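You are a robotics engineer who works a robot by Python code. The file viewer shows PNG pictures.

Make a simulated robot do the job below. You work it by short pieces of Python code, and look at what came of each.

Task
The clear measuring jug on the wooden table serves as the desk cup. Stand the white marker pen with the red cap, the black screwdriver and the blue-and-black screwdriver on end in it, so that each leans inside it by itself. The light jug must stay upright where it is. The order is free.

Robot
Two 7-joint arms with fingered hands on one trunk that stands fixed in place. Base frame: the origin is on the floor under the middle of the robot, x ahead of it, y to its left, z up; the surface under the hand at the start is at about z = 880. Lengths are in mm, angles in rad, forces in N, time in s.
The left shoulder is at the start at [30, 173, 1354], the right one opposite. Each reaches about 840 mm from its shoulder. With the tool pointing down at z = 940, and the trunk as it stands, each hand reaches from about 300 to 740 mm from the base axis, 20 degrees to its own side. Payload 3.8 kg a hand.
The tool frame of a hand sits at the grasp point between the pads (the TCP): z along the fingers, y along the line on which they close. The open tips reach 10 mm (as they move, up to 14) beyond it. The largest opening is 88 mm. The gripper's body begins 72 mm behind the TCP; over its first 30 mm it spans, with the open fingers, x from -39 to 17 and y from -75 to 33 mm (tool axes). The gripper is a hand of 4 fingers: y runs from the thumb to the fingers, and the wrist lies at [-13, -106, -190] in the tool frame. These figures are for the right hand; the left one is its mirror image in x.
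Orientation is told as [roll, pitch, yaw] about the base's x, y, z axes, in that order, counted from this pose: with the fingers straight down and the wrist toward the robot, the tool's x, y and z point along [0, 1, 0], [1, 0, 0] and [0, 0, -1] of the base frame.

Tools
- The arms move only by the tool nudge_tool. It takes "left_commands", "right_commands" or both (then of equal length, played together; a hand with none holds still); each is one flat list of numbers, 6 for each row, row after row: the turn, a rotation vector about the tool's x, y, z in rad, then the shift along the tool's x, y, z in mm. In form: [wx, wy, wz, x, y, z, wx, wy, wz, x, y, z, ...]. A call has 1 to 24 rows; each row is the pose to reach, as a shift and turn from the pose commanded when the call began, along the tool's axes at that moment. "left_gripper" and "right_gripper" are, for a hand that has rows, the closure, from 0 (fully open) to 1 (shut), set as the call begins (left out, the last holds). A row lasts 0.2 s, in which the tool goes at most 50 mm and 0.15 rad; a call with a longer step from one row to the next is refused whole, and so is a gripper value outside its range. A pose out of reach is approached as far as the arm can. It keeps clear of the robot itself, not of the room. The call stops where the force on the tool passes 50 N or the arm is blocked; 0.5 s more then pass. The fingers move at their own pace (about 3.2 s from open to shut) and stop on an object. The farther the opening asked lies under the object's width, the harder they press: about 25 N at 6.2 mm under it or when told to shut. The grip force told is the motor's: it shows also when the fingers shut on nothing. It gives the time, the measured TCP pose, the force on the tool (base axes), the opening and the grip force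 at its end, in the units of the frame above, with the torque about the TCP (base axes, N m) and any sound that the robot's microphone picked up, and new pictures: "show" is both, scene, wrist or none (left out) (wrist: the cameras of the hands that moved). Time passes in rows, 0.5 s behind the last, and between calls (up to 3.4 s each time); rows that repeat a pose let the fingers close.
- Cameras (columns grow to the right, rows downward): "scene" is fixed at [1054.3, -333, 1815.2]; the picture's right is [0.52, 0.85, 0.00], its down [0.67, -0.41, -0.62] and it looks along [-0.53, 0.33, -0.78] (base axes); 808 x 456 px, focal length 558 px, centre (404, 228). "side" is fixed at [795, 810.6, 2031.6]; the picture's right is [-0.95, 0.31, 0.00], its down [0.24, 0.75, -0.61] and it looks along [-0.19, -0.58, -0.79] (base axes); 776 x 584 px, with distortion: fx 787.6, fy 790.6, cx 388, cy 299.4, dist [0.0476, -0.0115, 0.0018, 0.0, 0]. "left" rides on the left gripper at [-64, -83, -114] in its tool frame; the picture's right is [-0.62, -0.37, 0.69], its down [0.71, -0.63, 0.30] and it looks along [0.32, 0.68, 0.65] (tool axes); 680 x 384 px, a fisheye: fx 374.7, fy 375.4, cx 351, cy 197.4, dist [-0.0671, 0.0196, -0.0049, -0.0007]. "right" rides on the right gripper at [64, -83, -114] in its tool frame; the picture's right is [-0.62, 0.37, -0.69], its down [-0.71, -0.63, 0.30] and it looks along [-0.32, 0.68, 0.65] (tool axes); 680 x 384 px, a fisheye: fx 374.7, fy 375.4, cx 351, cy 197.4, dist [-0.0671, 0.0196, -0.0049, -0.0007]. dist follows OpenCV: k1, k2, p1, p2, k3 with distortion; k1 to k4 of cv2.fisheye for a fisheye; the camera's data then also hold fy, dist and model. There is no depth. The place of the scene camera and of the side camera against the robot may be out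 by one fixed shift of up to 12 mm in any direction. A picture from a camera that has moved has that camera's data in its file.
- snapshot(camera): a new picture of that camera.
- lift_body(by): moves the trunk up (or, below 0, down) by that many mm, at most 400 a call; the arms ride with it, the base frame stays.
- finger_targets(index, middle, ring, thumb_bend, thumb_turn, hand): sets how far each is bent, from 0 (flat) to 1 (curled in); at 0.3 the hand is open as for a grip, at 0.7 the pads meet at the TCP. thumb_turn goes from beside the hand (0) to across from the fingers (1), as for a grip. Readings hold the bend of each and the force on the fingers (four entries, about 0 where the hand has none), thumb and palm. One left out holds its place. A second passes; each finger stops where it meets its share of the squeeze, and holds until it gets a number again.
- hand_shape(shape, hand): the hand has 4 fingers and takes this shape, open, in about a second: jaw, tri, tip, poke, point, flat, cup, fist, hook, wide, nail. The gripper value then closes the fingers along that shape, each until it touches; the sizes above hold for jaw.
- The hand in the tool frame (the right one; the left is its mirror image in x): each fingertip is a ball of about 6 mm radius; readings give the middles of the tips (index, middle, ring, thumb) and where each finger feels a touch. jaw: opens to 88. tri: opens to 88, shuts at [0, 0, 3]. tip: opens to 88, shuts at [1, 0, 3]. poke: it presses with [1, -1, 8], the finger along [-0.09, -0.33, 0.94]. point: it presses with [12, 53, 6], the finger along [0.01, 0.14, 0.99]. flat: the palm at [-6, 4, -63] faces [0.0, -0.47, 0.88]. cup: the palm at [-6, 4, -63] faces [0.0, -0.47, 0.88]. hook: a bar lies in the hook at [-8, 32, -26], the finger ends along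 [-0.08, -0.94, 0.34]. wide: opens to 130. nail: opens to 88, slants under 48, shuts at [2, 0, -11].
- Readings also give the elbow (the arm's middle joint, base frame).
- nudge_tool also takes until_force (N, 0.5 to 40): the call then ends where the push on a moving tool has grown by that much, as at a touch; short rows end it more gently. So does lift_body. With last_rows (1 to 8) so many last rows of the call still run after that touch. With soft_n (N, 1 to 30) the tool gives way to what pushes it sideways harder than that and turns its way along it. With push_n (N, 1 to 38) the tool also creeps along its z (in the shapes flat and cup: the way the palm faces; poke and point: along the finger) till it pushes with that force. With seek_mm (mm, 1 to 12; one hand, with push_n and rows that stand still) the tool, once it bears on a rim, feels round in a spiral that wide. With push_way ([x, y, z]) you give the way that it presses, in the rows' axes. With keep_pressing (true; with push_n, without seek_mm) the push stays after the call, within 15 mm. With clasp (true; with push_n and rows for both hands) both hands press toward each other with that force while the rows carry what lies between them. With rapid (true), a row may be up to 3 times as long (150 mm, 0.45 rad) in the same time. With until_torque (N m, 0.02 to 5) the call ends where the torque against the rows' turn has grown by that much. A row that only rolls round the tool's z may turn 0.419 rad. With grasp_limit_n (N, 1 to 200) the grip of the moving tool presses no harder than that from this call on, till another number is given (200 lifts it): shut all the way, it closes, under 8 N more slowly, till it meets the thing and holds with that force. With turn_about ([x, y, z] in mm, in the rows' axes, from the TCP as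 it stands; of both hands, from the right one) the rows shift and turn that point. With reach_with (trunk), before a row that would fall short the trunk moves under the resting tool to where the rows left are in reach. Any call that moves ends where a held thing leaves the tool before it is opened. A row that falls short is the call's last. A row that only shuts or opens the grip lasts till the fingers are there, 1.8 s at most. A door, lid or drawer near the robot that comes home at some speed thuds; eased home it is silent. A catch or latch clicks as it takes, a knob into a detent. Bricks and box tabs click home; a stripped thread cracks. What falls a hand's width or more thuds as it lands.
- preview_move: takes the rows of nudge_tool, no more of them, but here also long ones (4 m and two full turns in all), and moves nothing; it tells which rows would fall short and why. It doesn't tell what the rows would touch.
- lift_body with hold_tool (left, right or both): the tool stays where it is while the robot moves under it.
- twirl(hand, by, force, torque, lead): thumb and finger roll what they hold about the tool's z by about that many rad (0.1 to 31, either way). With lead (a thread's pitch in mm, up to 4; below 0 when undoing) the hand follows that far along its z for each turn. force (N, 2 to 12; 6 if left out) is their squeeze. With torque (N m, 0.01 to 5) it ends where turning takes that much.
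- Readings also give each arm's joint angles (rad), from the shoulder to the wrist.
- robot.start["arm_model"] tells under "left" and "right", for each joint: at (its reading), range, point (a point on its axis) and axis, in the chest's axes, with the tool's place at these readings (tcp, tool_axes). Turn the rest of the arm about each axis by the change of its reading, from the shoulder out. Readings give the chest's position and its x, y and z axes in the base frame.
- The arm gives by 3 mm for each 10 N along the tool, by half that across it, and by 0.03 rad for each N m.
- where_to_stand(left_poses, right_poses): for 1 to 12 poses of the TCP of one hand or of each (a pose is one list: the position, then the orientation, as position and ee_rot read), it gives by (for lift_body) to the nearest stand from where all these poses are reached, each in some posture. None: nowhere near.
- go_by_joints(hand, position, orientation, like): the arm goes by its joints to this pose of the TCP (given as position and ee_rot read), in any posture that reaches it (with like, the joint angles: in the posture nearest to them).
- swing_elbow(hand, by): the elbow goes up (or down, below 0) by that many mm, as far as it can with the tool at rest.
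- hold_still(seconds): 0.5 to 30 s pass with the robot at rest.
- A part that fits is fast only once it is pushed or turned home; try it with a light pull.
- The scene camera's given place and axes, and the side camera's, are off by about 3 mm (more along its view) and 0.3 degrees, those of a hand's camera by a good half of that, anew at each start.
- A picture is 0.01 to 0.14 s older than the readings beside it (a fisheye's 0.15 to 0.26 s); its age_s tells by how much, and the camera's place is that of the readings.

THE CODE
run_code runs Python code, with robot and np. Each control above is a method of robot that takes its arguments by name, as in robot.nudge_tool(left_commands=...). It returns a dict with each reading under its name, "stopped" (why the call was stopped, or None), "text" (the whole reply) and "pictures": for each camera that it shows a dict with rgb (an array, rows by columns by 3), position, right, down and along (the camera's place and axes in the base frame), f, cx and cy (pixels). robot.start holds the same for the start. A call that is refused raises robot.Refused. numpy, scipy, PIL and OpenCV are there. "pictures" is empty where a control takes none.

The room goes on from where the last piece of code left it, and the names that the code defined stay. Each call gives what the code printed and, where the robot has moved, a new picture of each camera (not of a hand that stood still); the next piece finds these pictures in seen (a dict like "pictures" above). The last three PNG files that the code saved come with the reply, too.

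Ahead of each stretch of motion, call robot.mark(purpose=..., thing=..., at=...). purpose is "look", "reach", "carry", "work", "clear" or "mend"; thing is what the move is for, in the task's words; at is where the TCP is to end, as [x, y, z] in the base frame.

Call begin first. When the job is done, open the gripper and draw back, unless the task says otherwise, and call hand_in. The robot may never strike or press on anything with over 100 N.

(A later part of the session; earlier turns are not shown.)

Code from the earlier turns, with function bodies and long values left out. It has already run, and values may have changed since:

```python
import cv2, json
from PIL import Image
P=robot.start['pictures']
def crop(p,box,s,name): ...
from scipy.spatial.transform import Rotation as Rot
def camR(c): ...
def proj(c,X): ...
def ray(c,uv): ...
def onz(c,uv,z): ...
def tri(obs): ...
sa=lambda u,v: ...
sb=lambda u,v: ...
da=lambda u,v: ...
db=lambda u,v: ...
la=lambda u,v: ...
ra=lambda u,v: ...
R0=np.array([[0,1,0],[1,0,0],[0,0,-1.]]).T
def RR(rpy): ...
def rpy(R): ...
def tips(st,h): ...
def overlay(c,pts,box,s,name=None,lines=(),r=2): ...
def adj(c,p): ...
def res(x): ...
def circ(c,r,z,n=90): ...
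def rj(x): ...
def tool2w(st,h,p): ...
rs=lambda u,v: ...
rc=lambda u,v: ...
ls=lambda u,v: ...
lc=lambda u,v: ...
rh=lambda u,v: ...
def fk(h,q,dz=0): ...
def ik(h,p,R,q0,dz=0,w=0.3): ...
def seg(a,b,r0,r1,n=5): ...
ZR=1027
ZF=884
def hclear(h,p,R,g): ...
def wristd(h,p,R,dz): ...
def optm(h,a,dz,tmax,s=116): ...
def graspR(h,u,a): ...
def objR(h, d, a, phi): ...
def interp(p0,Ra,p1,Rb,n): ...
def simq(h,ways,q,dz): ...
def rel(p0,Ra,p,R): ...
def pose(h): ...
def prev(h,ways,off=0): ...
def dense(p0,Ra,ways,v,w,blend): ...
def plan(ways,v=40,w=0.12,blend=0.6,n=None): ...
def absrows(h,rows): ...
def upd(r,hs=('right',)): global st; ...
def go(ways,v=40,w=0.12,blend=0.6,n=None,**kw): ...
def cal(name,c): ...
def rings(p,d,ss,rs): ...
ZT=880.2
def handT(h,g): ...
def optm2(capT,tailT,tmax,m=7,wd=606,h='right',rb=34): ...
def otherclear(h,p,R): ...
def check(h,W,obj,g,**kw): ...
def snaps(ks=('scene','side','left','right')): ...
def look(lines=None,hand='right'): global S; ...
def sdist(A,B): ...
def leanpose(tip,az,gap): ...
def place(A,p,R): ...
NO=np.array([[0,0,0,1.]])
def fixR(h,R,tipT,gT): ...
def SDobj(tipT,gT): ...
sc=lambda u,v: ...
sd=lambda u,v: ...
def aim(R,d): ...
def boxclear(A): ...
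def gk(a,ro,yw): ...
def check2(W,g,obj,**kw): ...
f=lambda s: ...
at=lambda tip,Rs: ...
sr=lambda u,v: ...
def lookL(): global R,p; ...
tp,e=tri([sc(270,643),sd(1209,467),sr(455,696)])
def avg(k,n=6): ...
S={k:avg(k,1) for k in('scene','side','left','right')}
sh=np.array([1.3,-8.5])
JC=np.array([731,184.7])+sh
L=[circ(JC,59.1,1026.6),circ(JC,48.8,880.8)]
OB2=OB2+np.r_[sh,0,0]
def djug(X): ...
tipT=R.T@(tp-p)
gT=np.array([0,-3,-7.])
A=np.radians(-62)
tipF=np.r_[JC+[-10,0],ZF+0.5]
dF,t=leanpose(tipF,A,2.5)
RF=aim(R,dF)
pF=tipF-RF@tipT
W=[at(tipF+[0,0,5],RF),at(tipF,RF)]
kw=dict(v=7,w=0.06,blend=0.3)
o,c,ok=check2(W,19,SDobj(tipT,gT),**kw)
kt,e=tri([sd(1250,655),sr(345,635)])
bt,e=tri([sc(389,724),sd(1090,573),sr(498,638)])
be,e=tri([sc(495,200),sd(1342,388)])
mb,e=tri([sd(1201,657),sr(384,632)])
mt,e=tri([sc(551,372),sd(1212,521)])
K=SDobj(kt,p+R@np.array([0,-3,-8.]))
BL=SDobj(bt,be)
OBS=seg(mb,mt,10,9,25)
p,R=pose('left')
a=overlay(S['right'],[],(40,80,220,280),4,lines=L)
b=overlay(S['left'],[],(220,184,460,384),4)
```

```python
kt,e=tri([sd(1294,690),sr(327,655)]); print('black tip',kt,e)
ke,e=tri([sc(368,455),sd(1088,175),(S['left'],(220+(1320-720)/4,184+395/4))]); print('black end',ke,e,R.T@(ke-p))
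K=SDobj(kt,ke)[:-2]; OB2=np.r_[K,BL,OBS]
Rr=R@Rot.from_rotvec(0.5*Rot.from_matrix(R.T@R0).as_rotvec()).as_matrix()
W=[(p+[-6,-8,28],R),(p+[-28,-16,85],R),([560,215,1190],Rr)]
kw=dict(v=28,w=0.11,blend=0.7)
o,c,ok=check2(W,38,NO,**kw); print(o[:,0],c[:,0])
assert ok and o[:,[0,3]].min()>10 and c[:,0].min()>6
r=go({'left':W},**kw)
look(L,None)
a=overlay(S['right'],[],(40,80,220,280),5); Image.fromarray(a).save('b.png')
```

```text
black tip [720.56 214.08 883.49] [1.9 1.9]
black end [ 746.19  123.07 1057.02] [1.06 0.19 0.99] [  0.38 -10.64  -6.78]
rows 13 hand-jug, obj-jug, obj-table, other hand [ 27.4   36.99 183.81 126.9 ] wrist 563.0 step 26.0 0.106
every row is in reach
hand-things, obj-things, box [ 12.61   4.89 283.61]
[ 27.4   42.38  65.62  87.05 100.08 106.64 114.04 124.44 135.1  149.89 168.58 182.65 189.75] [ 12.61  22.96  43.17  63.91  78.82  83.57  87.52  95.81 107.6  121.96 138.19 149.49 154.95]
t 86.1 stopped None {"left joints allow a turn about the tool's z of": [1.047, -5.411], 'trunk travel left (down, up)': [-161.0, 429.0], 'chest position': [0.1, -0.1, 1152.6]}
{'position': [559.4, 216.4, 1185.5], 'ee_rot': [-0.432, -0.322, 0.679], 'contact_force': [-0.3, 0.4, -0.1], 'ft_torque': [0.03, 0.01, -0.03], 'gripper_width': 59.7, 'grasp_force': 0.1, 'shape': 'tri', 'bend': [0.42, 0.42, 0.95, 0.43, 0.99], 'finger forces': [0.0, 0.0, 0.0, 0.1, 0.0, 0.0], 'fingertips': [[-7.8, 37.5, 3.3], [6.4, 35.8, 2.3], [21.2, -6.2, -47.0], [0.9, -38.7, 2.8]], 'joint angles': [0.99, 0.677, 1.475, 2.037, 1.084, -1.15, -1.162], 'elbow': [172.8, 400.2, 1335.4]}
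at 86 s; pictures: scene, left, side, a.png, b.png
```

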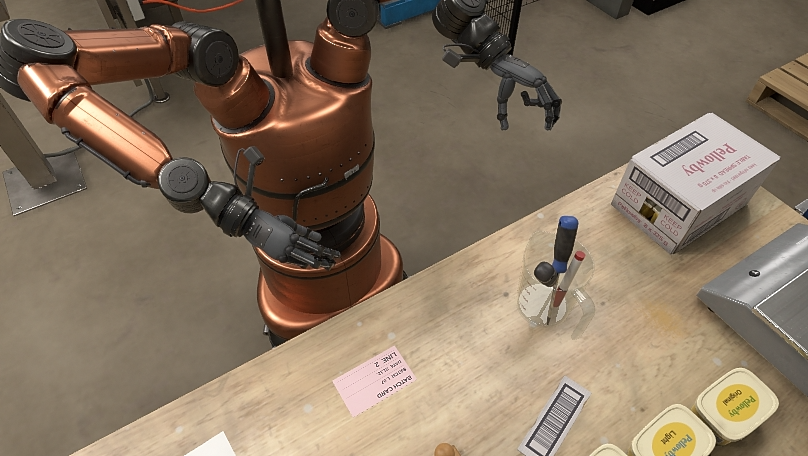

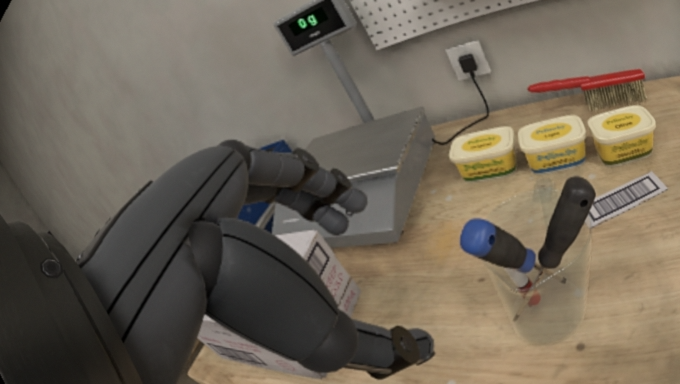

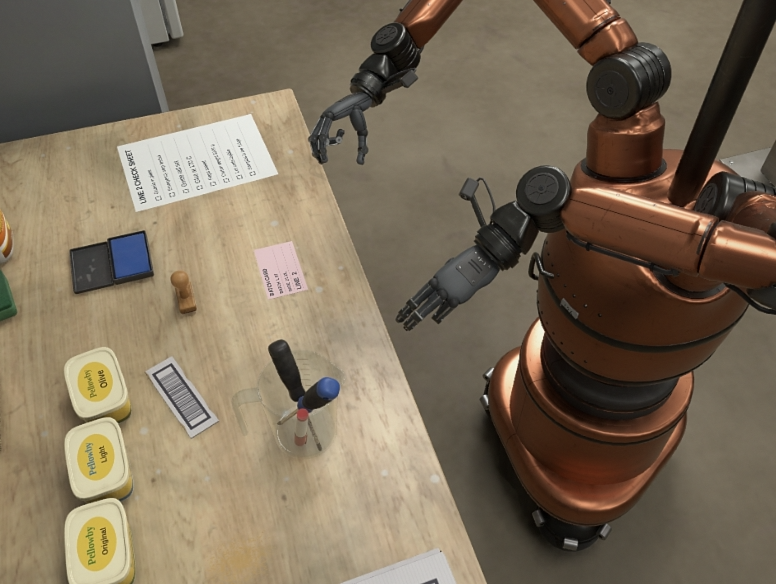

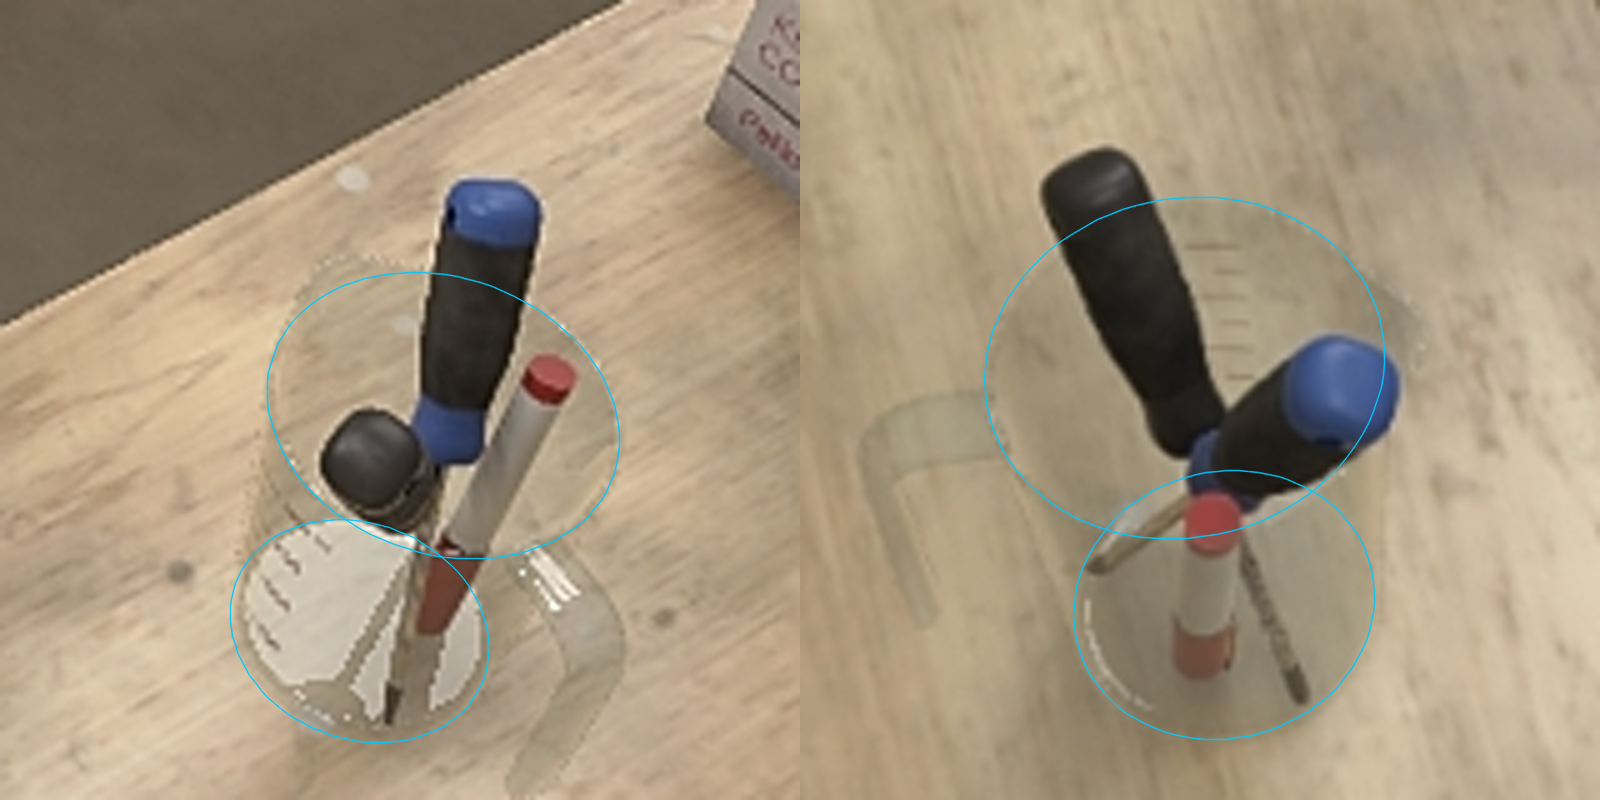

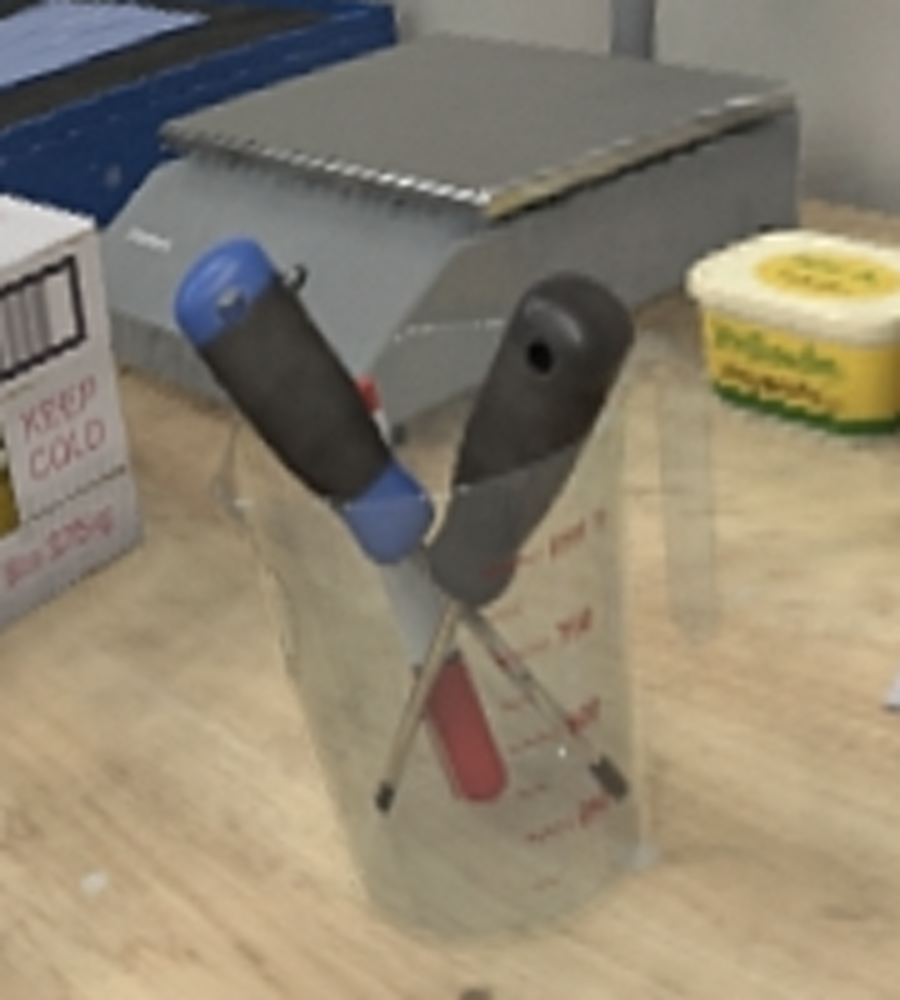

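```python
A0=S; r=robot.hold_still(seconds=3); print(r.get('heard'))
look(L,None)
for k,b in(('side',(240,330,360,465)),('right',(70,120,190,280)),('scene',(510,205,605,335))):
    g=lambda c:cv2.GaussianBlur(c['rgb'][b[1]:b[3],b[0]:b[2]].astype(np.float32).mean(2),(0,0),1)
    print(k,np.abs(g(A0[k])-g(S[k])).max())
sr5=lambda u,v:(S['right'],(40+u/5,80+v/5))
kt=tri([sd(1302,703),sr5(382,812),(S['left'],(514.5,320))])[0]; ke=tri([sc(368,455),sd(1088,178),sr5(580,300)])[0]
for n,a,b in(('black',kt,ke),('blue',bt,be),('marker',mb,mt)): print(n,a,'lean',np.degrees(np.arccos((b-a)[2]/np.linalg.norm(b-a))).round())
Image.fromarray(np.concatenate([P['side']['rgb'],S['side']['rgb']],1)).save('b.png')
```

```text
None
side 1.3914337
right 19.729858
scene 2.9623108
black [717.44 221.35 885.62] lean 30.0
blue [770.99 156.3  886.17] lean 29.0
marker [744.04 197.75 888.5 ] lean 12.0
at 89 s; pictures: scene, side, a.png, b.png
```

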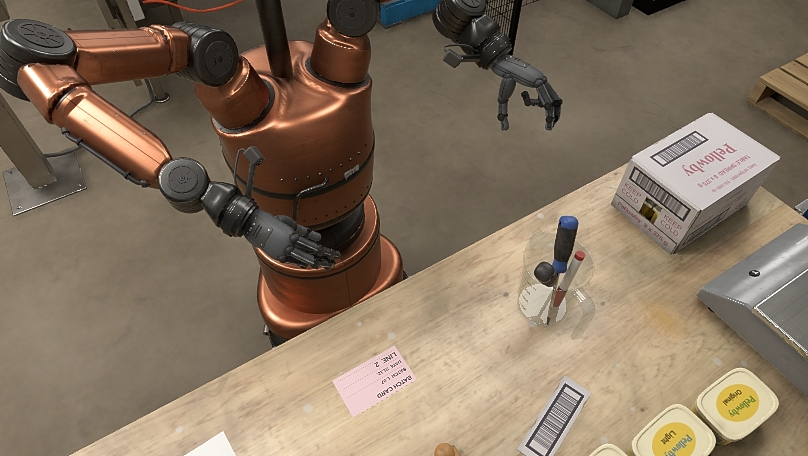

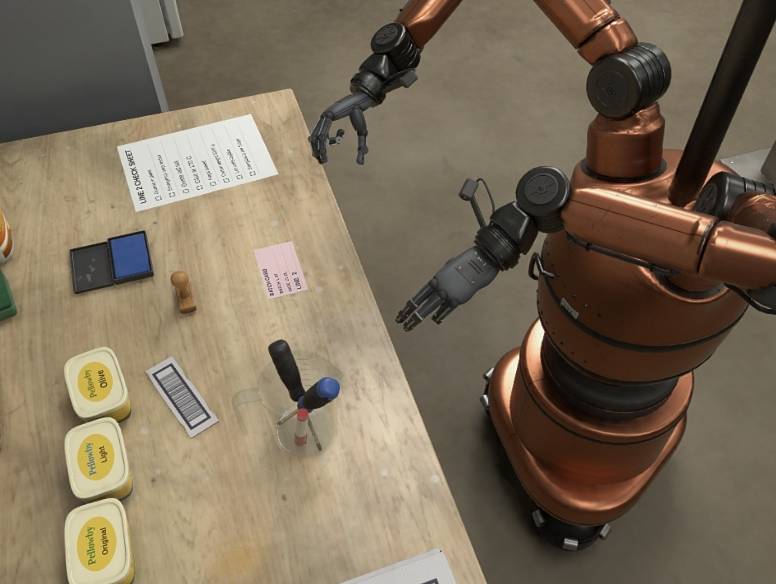

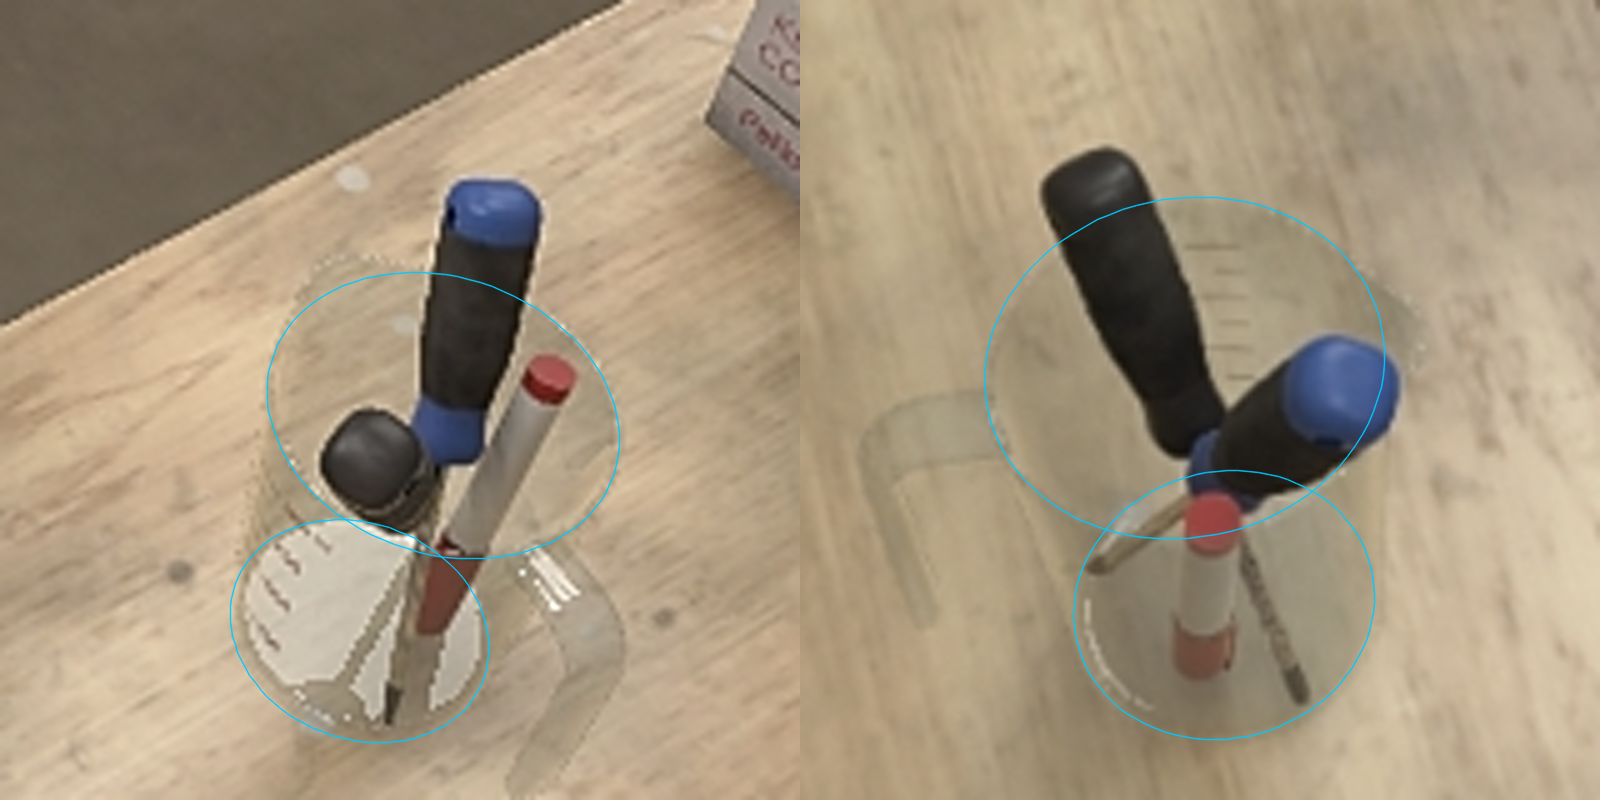

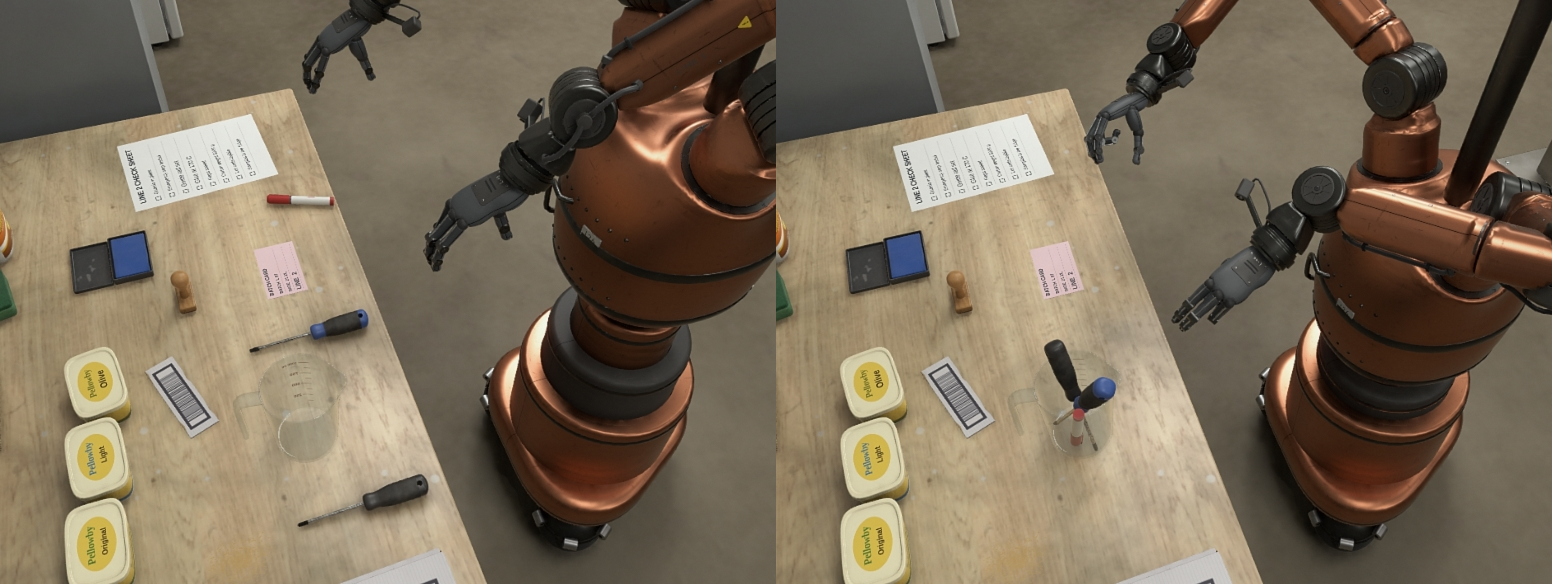

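Request:
hand_in()

```text
Handed in.
```

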